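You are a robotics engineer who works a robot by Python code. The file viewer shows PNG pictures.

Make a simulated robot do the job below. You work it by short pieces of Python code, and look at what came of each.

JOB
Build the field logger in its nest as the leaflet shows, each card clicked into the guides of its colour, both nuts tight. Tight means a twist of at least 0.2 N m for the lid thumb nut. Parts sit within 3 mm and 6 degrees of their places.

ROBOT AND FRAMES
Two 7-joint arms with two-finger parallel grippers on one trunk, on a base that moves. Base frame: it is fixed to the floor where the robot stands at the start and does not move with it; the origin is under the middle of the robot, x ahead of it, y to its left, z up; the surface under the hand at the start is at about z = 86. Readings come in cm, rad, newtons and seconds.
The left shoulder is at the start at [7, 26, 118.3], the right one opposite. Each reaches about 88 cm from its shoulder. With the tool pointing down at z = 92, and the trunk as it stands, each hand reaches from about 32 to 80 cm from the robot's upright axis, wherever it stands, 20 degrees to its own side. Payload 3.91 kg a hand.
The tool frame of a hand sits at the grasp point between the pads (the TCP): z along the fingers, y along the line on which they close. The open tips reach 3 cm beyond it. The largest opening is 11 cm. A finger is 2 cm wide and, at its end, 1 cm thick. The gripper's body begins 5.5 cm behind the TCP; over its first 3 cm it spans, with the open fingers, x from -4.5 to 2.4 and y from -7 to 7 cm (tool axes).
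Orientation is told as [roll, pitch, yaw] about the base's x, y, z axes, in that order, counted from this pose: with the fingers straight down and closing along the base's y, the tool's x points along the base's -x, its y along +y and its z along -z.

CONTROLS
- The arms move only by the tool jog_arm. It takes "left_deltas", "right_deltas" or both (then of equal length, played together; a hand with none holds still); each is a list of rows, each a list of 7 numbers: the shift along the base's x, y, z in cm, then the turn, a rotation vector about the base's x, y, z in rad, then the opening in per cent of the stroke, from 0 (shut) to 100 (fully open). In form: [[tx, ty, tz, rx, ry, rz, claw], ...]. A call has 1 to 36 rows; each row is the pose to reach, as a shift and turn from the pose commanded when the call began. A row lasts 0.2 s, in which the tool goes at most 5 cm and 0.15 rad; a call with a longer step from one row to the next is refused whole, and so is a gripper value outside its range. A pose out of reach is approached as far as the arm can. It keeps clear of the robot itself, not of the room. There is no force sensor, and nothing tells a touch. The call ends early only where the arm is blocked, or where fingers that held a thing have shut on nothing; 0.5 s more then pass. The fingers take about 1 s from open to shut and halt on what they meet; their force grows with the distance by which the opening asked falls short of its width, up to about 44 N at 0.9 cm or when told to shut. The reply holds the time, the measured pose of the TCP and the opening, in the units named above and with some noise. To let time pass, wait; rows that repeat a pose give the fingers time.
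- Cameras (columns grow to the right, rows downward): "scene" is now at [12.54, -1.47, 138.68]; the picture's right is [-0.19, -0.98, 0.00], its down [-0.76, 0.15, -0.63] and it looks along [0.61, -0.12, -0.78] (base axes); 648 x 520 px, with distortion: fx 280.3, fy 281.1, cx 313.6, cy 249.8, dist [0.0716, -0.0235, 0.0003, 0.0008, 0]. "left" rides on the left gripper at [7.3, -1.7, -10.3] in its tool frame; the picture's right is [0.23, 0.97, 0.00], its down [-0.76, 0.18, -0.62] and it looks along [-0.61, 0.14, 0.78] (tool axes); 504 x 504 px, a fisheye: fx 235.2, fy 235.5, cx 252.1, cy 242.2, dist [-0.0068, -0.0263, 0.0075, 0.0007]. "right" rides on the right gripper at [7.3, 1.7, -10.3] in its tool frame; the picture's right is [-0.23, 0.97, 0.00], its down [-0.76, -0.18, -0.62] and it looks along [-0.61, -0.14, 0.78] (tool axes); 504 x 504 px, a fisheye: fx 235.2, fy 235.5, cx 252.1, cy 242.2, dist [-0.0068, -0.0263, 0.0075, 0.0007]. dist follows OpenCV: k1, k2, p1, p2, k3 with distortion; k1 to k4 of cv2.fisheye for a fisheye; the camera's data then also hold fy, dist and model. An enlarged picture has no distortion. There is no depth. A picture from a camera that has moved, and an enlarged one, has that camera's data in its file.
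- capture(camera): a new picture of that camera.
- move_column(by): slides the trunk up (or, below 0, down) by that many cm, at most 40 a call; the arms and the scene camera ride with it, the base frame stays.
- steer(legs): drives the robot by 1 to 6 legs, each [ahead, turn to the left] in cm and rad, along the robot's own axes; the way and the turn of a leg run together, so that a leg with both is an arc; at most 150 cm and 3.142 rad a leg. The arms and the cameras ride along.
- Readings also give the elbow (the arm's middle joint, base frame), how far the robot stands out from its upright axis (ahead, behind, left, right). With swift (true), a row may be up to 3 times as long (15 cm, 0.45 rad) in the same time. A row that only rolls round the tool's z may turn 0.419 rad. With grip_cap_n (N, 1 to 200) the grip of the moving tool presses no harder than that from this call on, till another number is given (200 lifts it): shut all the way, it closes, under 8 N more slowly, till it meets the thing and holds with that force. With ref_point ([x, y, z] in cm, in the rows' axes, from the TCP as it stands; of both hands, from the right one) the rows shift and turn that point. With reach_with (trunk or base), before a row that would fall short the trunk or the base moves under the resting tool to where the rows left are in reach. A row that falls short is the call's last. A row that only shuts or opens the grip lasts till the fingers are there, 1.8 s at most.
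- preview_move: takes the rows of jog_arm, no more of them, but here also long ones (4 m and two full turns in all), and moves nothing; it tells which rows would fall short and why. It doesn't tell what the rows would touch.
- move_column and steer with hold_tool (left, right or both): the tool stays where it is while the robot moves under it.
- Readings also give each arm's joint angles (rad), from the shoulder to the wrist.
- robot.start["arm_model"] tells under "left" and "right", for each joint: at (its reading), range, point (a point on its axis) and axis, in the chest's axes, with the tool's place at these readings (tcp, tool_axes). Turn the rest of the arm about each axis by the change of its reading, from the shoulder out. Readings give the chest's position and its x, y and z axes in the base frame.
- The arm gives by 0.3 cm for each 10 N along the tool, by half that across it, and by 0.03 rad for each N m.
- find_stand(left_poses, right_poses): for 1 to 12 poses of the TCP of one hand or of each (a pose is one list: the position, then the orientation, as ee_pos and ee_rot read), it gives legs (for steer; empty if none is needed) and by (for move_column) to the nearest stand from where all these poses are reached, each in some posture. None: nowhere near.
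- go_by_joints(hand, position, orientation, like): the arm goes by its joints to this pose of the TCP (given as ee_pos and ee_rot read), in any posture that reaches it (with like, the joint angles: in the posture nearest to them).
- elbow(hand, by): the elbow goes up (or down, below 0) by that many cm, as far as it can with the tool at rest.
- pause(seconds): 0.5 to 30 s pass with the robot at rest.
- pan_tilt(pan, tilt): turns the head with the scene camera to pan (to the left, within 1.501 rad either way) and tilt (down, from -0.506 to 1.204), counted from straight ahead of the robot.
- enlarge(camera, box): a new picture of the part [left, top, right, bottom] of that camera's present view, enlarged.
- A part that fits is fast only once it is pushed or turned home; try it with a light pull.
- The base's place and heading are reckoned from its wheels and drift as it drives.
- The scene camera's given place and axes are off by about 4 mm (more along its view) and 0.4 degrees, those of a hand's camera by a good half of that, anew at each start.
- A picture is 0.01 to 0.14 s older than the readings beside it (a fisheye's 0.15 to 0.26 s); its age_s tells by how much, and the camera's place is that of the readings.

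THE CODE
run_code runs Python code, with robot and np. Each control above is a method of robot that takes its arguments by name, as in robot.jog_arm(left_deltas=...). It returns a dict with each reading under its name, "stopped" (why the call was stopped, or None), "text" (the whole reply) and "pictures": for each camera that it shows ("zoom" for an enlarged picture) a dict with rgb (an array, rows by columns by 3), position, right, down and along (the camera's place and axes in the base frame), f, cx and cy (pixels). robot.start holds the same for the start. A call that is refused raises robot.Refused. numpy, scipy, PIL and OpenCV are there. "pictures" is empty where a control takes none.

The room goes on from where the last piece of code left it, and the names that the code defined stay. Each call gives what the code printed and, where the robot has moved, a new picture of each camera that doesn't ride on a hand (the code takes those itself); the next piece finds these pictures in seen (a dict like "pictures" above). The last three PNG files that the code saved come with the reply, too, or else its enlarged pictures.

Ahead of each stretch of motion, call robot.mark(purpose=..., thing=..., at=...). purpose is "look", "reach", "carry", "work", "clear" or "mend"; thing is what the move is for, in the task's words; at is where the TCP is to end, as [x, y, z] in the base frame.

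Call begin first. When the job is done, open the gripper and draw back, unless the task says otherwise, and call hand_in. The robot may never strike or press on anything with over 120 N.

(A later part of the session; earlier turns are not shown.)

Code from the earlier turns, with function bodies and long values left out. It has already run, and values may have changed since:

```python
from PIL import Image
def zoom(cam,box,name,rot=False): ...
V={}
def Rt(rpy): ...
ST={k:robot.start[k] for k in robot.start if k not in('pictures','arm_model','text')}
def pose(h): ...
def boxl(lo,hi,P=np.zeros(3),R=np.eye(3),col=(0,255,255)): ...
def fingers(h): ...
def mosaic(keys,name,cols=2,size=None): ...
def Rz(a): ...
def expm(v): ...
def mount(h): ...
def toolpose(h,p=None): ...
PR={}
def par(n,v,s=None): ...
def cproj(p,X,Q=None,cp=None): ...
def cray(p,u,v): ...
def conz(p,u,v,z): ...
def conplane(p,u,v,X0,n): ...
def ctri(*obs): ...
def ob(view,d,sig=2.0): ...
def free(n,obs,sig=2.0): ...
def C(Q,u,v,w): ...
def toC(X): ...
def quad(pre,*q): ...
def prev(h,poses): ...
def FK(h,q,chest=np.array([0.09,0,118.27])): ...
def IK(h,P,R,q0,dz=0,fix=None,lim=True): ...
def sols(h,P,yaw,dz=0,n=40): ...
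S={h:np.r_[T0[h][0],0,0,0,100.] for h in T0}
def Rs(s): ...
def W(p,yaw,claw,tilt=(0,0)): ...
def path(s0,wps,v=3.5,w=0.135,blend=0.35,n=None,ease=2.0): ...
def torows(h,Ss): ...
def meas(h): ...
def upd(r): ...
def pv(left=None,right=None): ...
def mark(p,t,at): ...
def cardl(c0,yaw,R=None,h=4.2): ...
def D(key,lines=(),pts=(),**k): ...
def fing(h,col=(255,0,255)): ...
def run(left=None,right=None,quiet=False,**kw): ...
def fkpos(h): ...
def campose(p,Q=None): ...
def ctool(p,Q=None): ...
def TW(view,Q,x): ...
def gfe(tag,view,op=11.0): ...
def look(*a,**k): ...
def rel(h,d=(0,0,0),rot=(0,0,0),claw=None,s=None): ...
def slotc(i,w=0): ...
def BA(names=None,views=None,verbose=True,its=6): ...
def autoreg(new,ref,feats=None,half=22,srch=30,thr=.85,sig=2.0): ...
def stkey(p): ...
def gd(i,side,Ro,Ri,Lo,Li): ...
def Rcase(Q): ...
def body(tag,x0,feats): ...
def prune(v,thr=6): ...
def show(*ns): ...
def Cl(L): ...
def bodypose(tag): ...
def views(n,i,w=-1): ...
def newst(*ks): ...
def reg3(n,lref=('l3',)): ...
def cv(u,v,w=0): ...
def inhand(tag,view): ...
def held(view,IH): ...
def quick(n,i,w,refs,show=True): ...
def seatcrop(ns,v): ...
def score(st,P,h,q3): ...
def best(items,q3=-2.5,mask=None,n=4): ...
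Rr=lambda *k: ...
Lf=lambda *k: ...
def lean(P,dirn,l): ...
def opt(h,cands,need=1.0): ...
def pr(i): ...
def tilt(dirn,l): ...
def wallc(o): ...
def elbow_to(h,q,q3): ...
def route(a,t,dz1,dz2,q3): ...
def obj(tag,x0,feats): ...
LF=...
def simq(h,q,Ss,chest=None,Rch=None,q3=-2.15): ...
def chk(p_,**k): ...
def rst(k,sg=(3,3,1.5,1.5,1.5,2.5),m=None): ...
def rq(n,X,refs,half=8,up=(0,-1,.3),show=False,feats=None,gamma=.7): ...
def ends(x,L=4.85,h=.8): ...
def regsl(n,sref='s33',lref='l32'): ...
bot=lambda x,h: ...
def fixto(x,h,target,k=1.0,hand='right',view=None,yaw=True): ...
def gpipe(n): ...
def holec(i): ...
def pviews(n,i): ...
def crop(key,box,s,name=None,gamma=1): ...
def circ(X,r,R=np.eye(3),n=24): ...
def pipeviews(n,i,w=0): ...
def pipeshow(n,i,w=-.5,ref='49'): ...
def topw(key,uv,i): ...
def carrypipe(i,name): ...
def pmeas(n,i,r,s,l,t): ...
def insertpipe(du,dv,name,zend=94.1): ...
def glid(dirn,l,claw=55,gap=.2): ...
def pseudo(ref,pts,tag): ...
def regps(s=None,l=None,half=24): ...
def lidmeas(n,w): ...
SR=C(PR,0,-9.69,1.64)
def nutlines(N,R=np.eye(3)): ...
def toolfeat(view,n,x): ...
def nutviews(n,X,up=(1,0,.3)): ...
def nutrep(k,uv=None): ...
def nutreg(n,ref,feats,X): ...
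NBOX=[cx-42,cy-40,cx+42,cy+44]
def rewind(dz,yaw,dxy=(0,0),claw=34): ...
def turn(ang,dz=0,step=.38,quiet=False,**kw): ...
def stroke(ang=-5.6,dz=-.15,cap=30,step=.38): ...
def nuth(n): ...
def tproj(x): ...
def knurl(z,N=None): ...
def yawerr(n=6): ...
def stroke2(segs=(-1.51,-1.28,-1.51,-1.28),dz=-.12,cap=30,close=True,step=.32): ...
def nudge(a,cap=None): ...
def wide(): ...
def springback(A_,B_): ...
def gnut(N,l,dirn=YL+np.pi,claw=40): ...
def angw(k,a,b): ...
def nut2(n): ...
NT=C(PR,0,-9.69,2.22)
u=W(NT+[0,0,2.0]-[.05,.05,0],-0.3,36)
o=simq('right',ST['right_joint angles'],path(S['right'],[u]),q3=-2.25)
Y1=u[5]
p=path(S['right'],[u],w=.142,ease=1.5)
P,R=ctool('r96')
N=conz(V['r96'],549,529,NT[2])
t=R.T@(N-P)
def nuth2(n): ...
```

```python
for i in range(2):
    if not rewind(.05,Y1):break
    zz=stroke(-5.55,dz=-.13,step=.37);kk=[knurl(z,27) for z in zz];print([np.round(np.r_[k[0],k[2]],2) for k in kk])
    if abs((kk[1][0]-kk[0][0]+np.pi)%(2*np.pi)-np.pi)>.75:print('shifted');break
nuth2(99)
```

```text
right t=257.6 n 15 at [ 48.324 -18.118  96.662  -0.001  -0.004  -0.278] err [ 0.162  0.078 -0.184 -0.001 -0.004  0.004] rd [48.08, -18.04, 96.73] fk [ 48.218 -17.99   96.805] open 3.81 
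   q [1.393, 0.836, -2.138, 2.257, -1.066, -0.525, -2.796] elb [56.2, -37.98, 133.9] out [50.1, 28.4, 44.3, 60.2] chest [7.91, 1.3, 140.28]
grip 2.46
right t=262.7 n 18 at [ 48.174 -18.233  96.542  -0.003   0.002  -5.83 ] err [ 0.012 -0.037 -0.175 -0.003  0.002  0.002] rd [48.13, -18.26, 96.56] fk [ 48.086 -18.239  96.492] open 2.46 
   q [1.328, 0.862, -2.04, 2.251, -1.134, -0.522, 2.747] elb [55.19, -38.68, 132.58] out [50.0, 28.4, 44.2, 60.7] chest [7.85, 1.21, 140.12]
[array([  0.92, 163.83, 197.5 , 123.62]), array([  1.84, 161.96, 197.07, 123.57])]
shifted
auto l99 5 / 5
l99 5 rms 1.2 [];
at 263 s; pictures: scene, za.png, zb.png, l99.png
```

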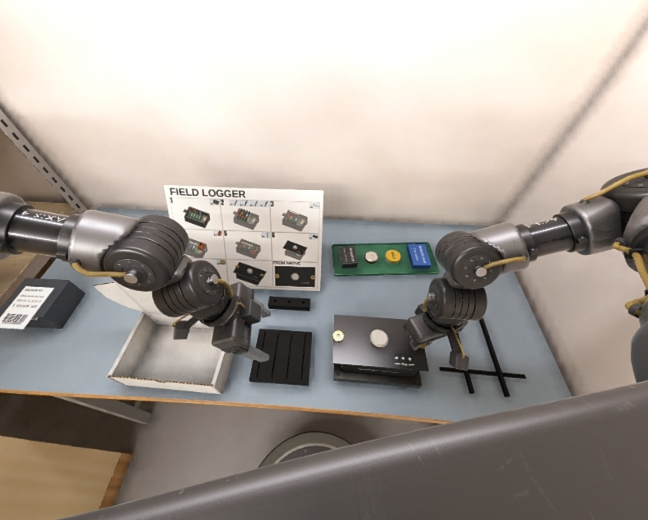

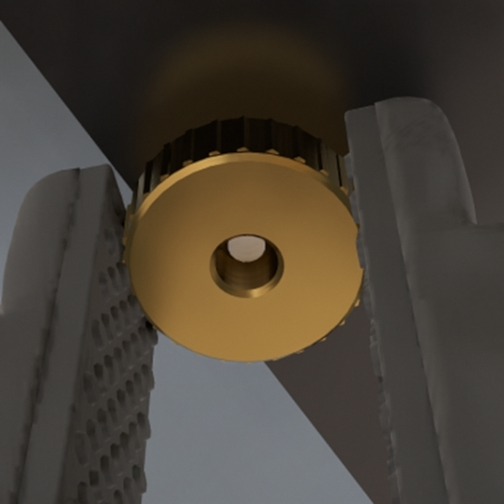

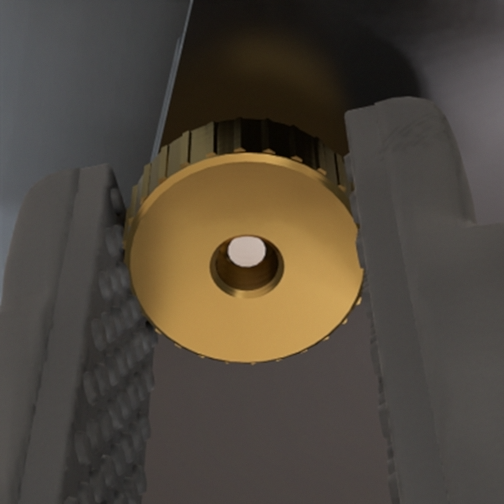

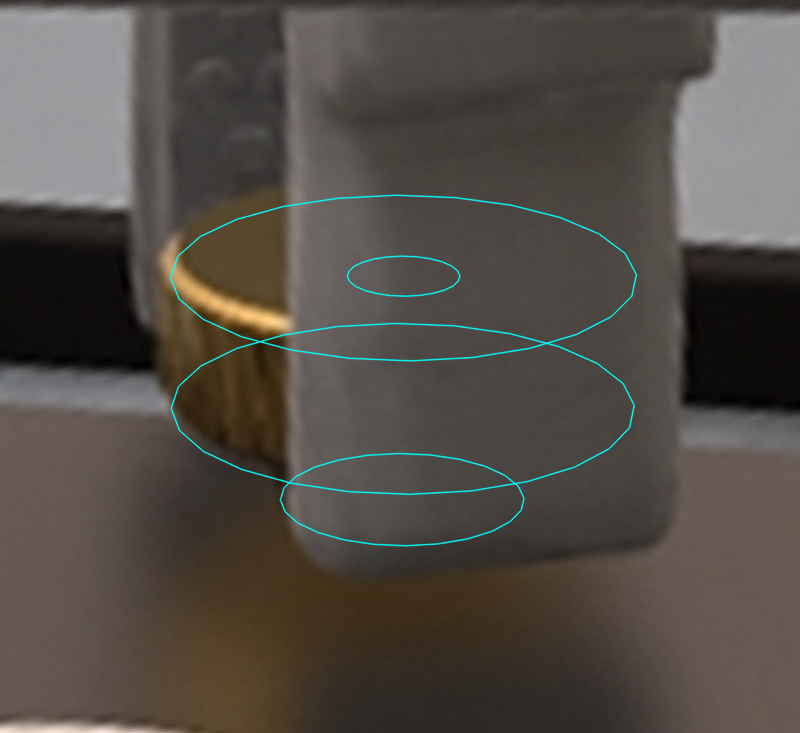

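```python
if rewind(.1,Y1):
    zz=stroke(-5.55,dz=-.12,step=.37);kk=[knurl(z,27) for z in zz];print([np.round(np.r_[k[0],k[2]],2) for k in kk]);nuth2(100)
```

```text
right t=267.1 n 15 at [ 48.17  -18.083  96.712  -0.002  -0.002  -0.278] err [ 0.008  0.113 -0.105 -0.002 -0.002  0.004] rd [48.04, -18.06, 96.7] fk [ 48.078 -18.138  96.746] open 3.73 
   q [1.386, 0.84, -2.129, 2.258, -1.073, -0.525, -2.796] elb [56.06, -37.98, 133.43] out [50.1, 28.4, 44.3, 60.2] chest [7.86, 1.23, 140.24]
grip 2.44
right t=271.9 n 18 at [ 48.191 -18.251  96.563  -0.     -0.003  -5.834] err [ 0.029 -0.056 -0.134 -0.    -0.003 -0.002] rd [48.09, -18.24, 96.69] fk [ 48.042 -18.335  96.634] open 2.43 
   q [1.335, 0.862, -2.053, 2.258, -1.126, -0.532, 2.756] elb [55.59, -38.79, 132.61] out [50.0, 28.4, 44.2, 60.7] chest [7.87, 1.17, 140.21]
[array([  2.98, 161.4 , 199.32, 122.67]), array([  2.69, 160.73, 198.8 , 122.31])]
auto l100 5 / 5
l100 5 rms 1.4 [];
at 272 s; pictures: scene, za.png, zb.png, l100.png
```

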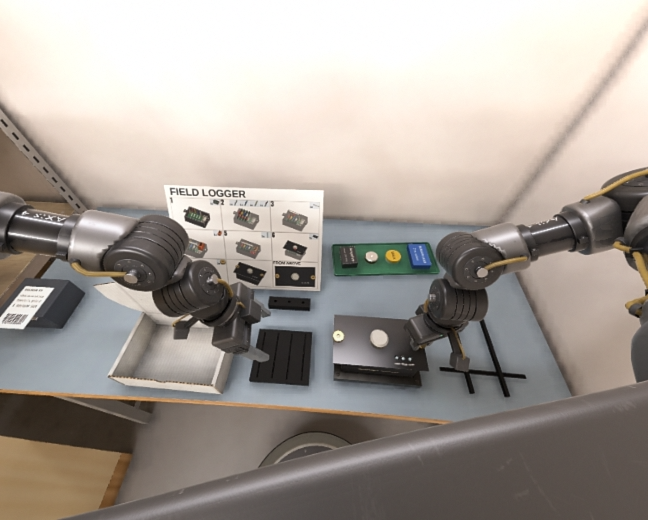

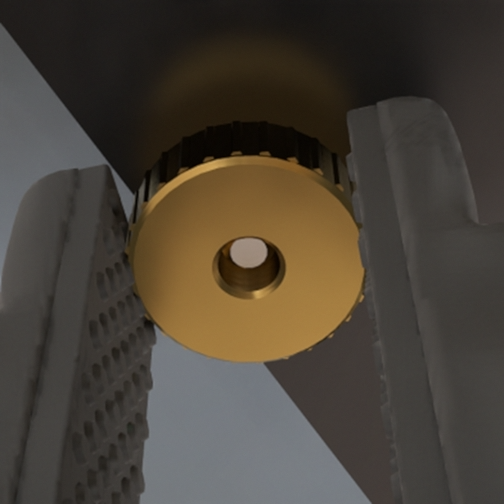

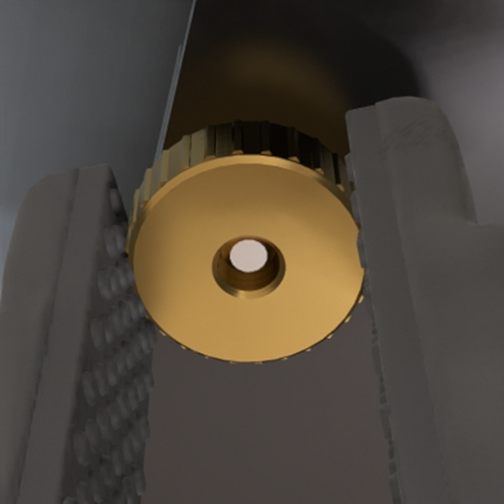

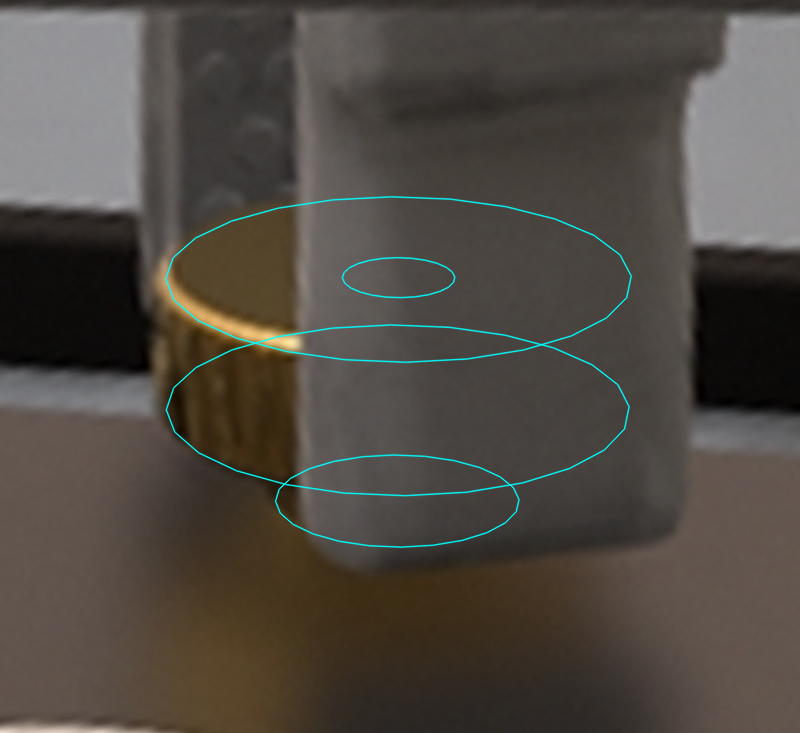

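```python
if rewind(.0,Y1,dxy=(.06*np.cos(Y1),.06*np.sin(Y1))):
    run(right=[rel('right',claw=0)],grip_cap_n=42,quiet=True)
    zs=stroke2((-2.7,),dz=-.08,close=False,step=.36)
    zs=stroke2((-.58,-.58,-.58,-.58),dz=0,close=False,step=.15);nuth2(101)
```

```text
right t=276.1 n 15 at [ 48.074 -18.077  96.681   0.002  -0.003  -0.276] err [-0.145  0.136 -0.015  0.002 -0.003  0.006] rd [48.12, -18.13, 96.76] fk [ 48.171 -18.155  96.694] open 3.76 
   q [1.393, 0.84, -2.14, 2.257, -1.063, -0.525, -2.803] elb [56.16, -38.1, 133.94] out [50.1, 28.4, 44.3, 60.2] chest [7.89, 1.27, 140.19]
grip 2.47
yaw -2.98 dphase -0.29 amp 585 [167.2 200.9 123.5] yawerr 0.0036 open 2.47 q7 -0.106
grip 2.47
yaw -3.56 dphase 0.40 amp 526 [167.7 199.2 123.4] yawerr 0.0080 open 2.47 q7 0.469
yaw -4.14 dphase 0.32 amp 998 [190.8 199.1 123.8] yawerr 0.0146 open 2.41 q7 1.044
yaw -4.72 dphase 1.26 amp 413 [206.6 205.5 131. ] yawerr 0.0108 open 2.41 q7 1.621
SLIP
auto l101 5 / 5
l101 5 rms 0.8 [];
at 283 s; pictures: scene, za.png, zb.png, l101.png
```

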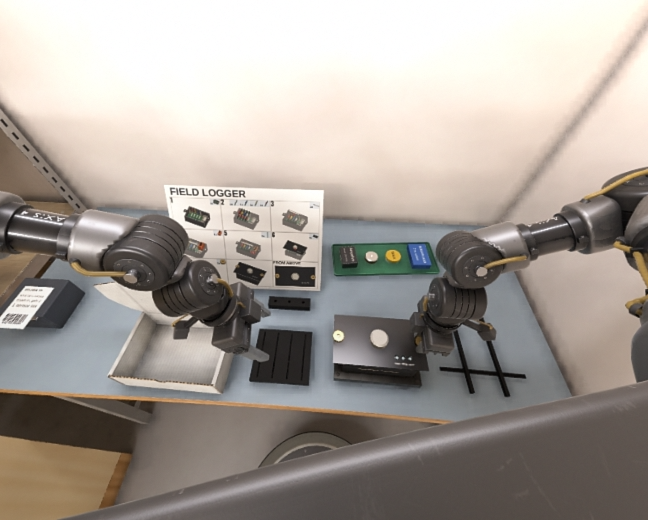

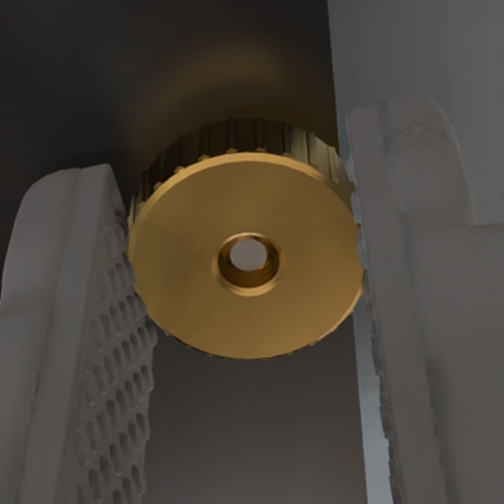

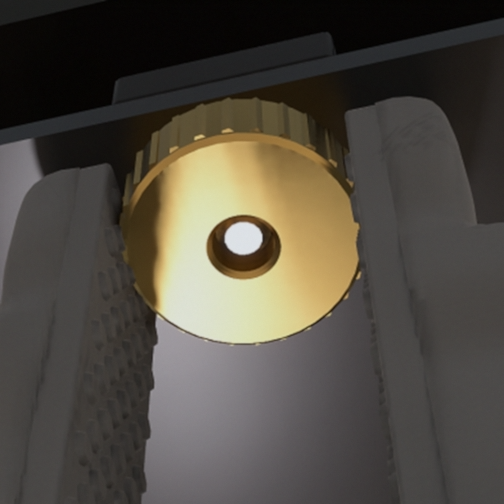

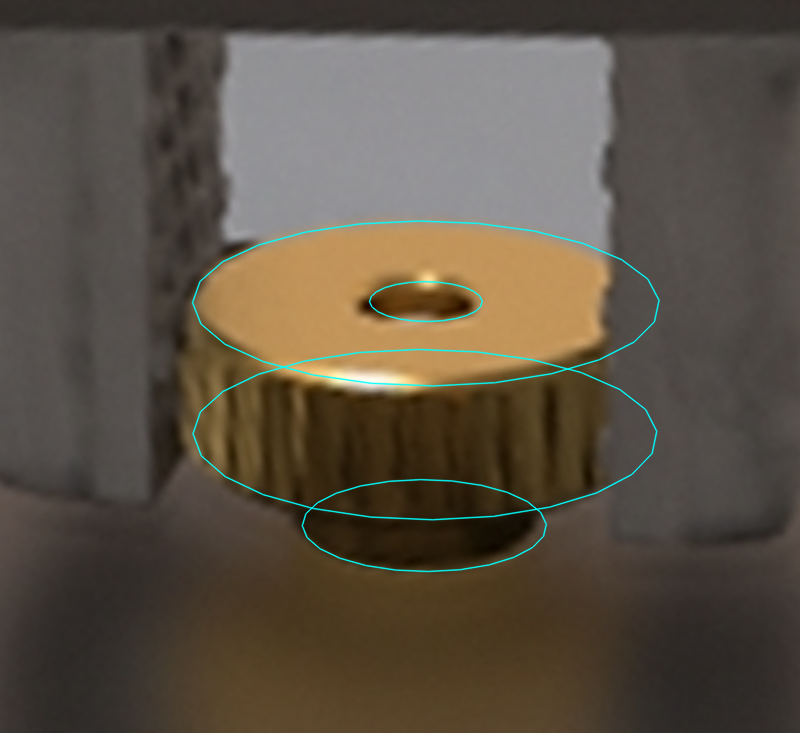

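```python
qa=list(ST['right_joint angles']);ya=yawerr(3)
Image.fromarray(np.hstack([np.asarray(z['rgb']).astype(np.uint8) for z in zs])).save('za.png')
mark('clear','second thumb nut',S['right'][:3]+[0,0,8]);run(right=[rel('right',claw=42)])
print(ya,yawerr(3),np.array(ST['right_joint angles'])-qa)
zd=zoom('right',NBOX,'zc.png');print(knurl(zd,27));nuth2(102)
```

```text
right t=283.5 n 1 at [ 48.275 -18.227  96.505   0.003   0.002  -4.723] err [ 0.056 -0.014 -0.111  0.003  0.002 -0.001] rd [48.22, -18.2, 96.51] fk [ 48.145 -18.207  96.452] open 4.62 
   q [1.335, 0.866, -2.051, 2.248, -1.115, -0.52, 1.625] elb [55.33, -38.98, 132.42] out [50.1, 28.4, 44.2, 60.8] chest [7.82, 1.23, 140.11]
0.010838659736022827 -0.001323614819670027 [-0.002  0.004  0.    -0.003  0.004 -0.002  0.004]
(np.float64(2.891889271563883), np.float64(205.39816374302183), array([137.129, 259.769,  58.018]))
auto l102 5 / 5
l102 5 rms 0.9 [];
at 284 s; pictures: scene, zc.png, l102.png
```

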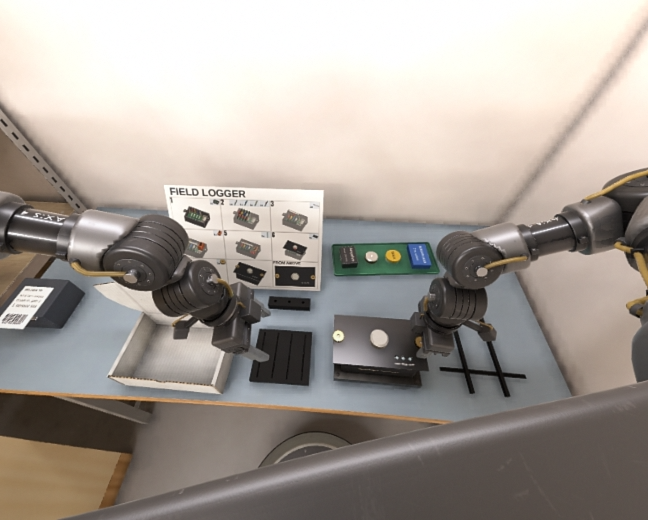

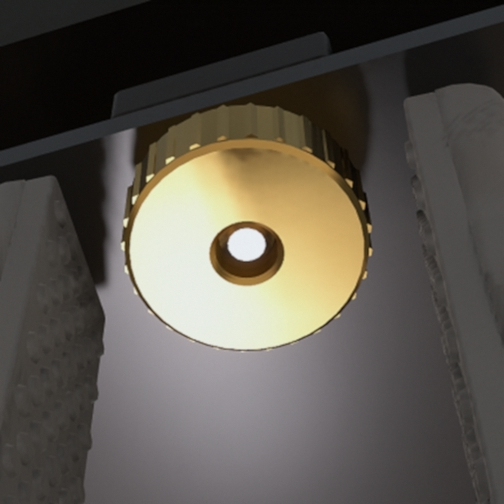

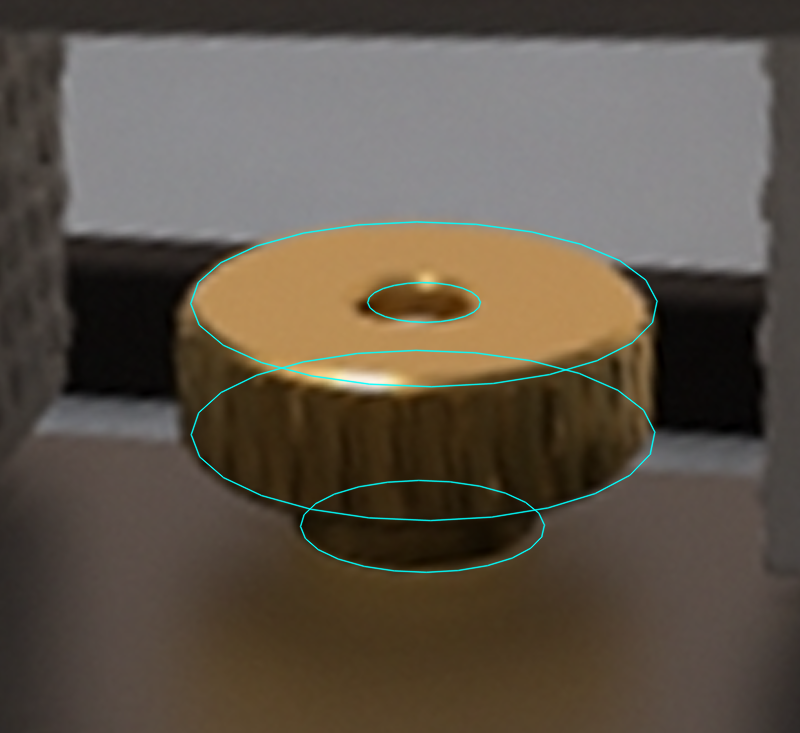

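```python
e=rel('right',(1.5,1.0,14),claw=70)
p=path(S['right'],[rel('right',(0,0,4),claw=50),e],v=3,blend=[1.5])
if chk(p)>3:
    mark('clear','second thumb nut',e[:3]);run(right=list(p)+[e])
    look('scene',C(PR,0,-1,0),13,'s103',up=(1,0,0),N=1300,gamma=.7);look('left',C(PR,0,2,0),10,'l103',up=(0,0,1),N=1200,gamma=.7)
    look('right',C(PR,0,-2,0),12,'r103',up=(0,1,.3),N=1100,gamma=.7);
```

```text
n 7 wall 6.6 q [ 1.74  0.88 -1.96  2.5  -1.33 -0.15  1.92] q2min 0.86 q4 2.27..2.50 q5min -1.33 err 0.000
right t=285.6 n 8 at [ 49.603 -17.151 110.5     0.002  -0.001  -4.719] err [-0.117  0.061 -0.116  0.002 -0.001  0.003] rd [49.56, -17.2, 110.72] fk [ 49.472 -17.229 110.544] open 7.83 
   q [1.796, 0.859, -2.058, 2.51, -1.26, -0.166, 1.916] elb [56.31, -38.53, 144.79] out [50.0, 28.4, 44.3, 60.6] chest [7.79, 1.25, 140.06]
at 286 s; pictures: scene, s103.png, l103.png, r103.png
```

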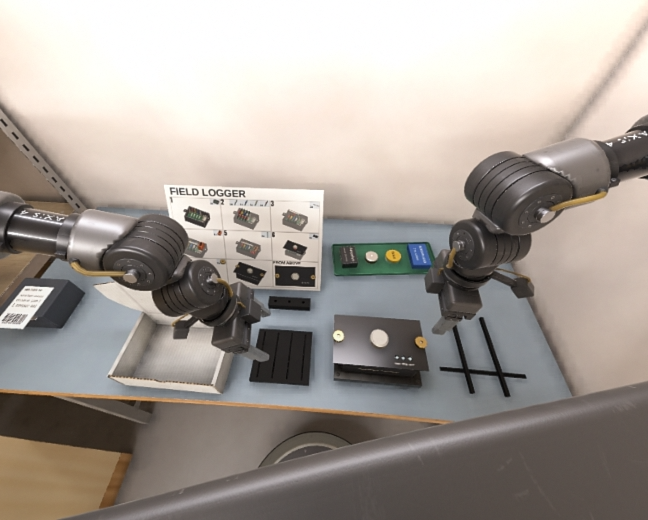

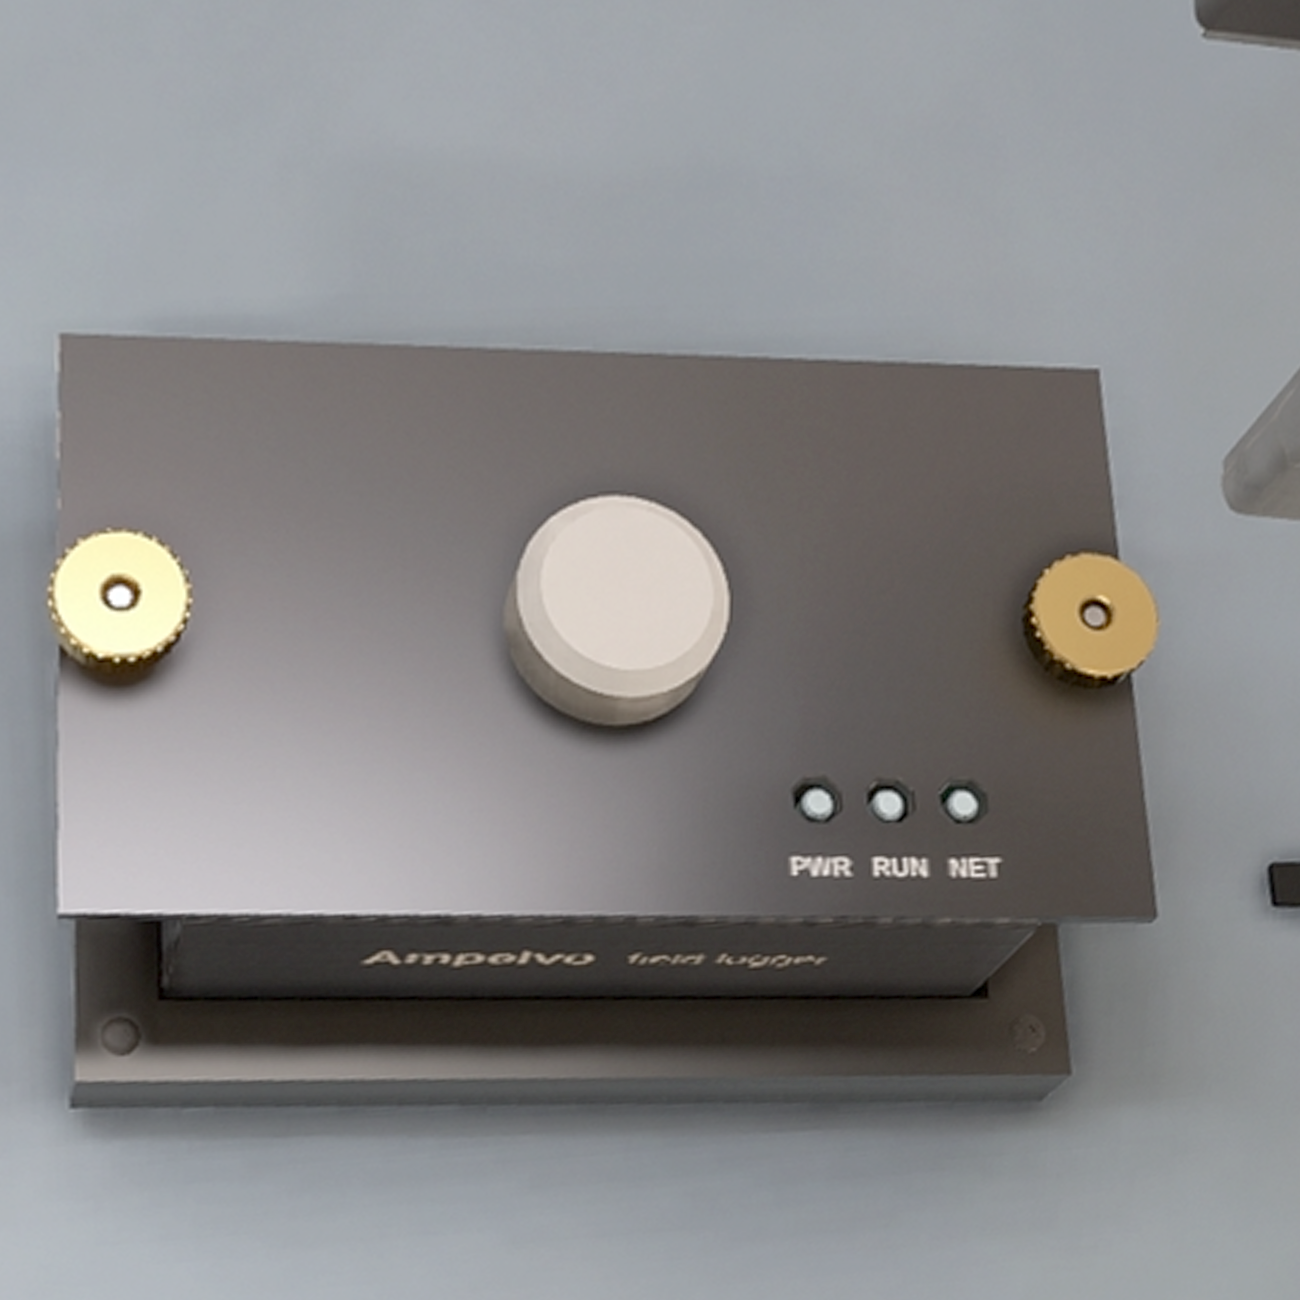

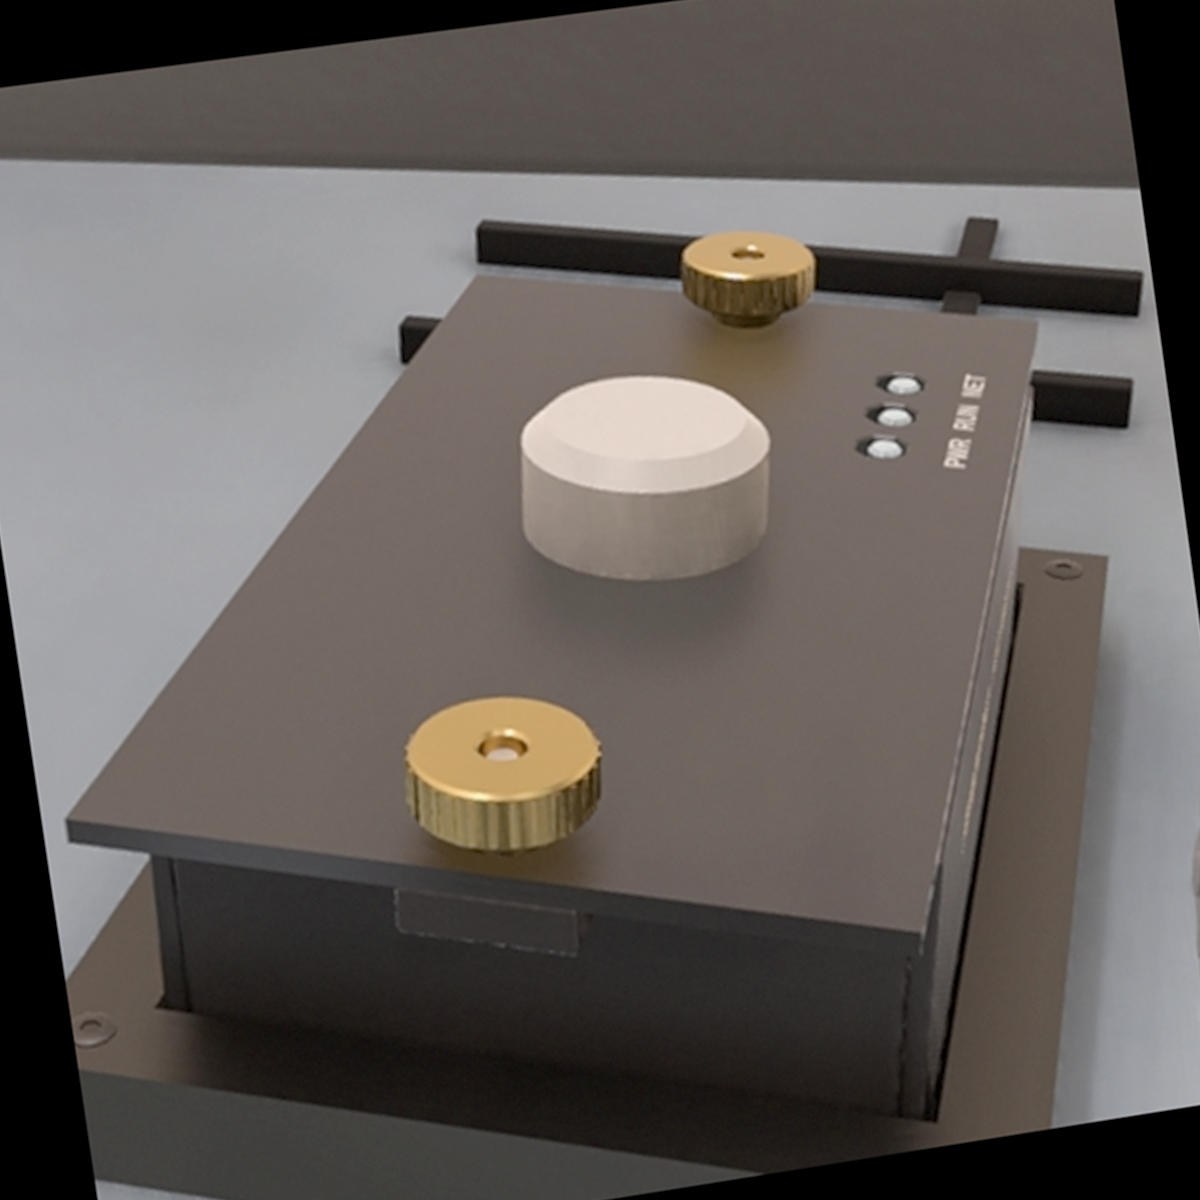

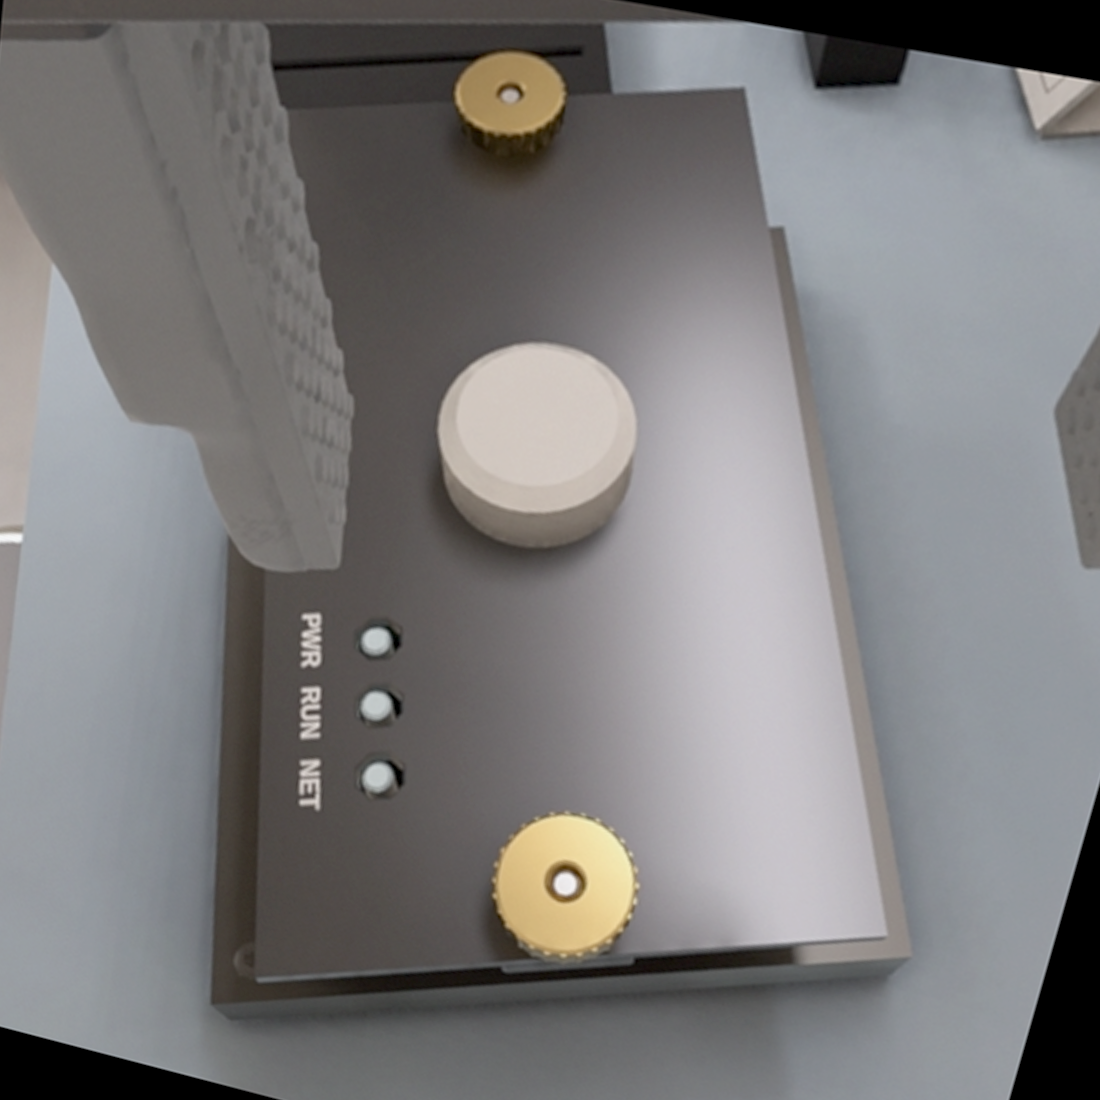

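```python
rst('s103',m=PR['st_s73']);rst('l103',m=PR['st_l73']);body('t103',[0,0,.4,0,0,0],LF)
autoreg('s103','s65',['ps0','ps1','ps7','ps8'],half=24,thr=.7)
PL2=pseudo('l73',[(85,1027,87.5),(930,1117,87.5)],'pm')
ob('l103',{'pl0':(1064,569),'pl1':(1108,556),'pm0':(92,1028),'pm1':(937,1121)})
ob('s103',{'t103'+k:v for k,v in dict(BL=(60,334),BR=(1099,369),FR=(1157,917),FL=(58,913)).items()})
ob('l103',{'t103'+k:v for k,v in dict(BL=(67,820),FL=(920,933),FR=(1037,323),BR=(478,276)).items()})
BA(['st','t103'],['s103','l103'],its=15);show('t103')
print(toC(ctri((V['s103'],120.5,593),(V['l103'],504,746))[0]),toC(ctri((V['s103'],1096,613),(V['l103'],748,253))[0]))
print(ST['left_opening'],ST['right_opening'],ST['left_ee_pos'],ST['right_ee_pos'])
```

```text
auto s103 2 / 4
s103 6 rms 0.8 []; l103 8 rms 0.9 []; 
t103 [0.1228, 0.0276, 0.3979, 0.0, 0.0028, -0.0026] +- [0.026, 0.044, 0.041, 0.002, 0.004, 0.002]
[0.053 9.717 1.808] [ 0.007 -9.619  1.837]
8.14 7.83 [41.27, 17.61, 105.97] [49.56, -17.2, 110.72]
at 286 s; pictures: none, as the robot has not moved
```

Request:
hand_in()

```text
Handed in.
```

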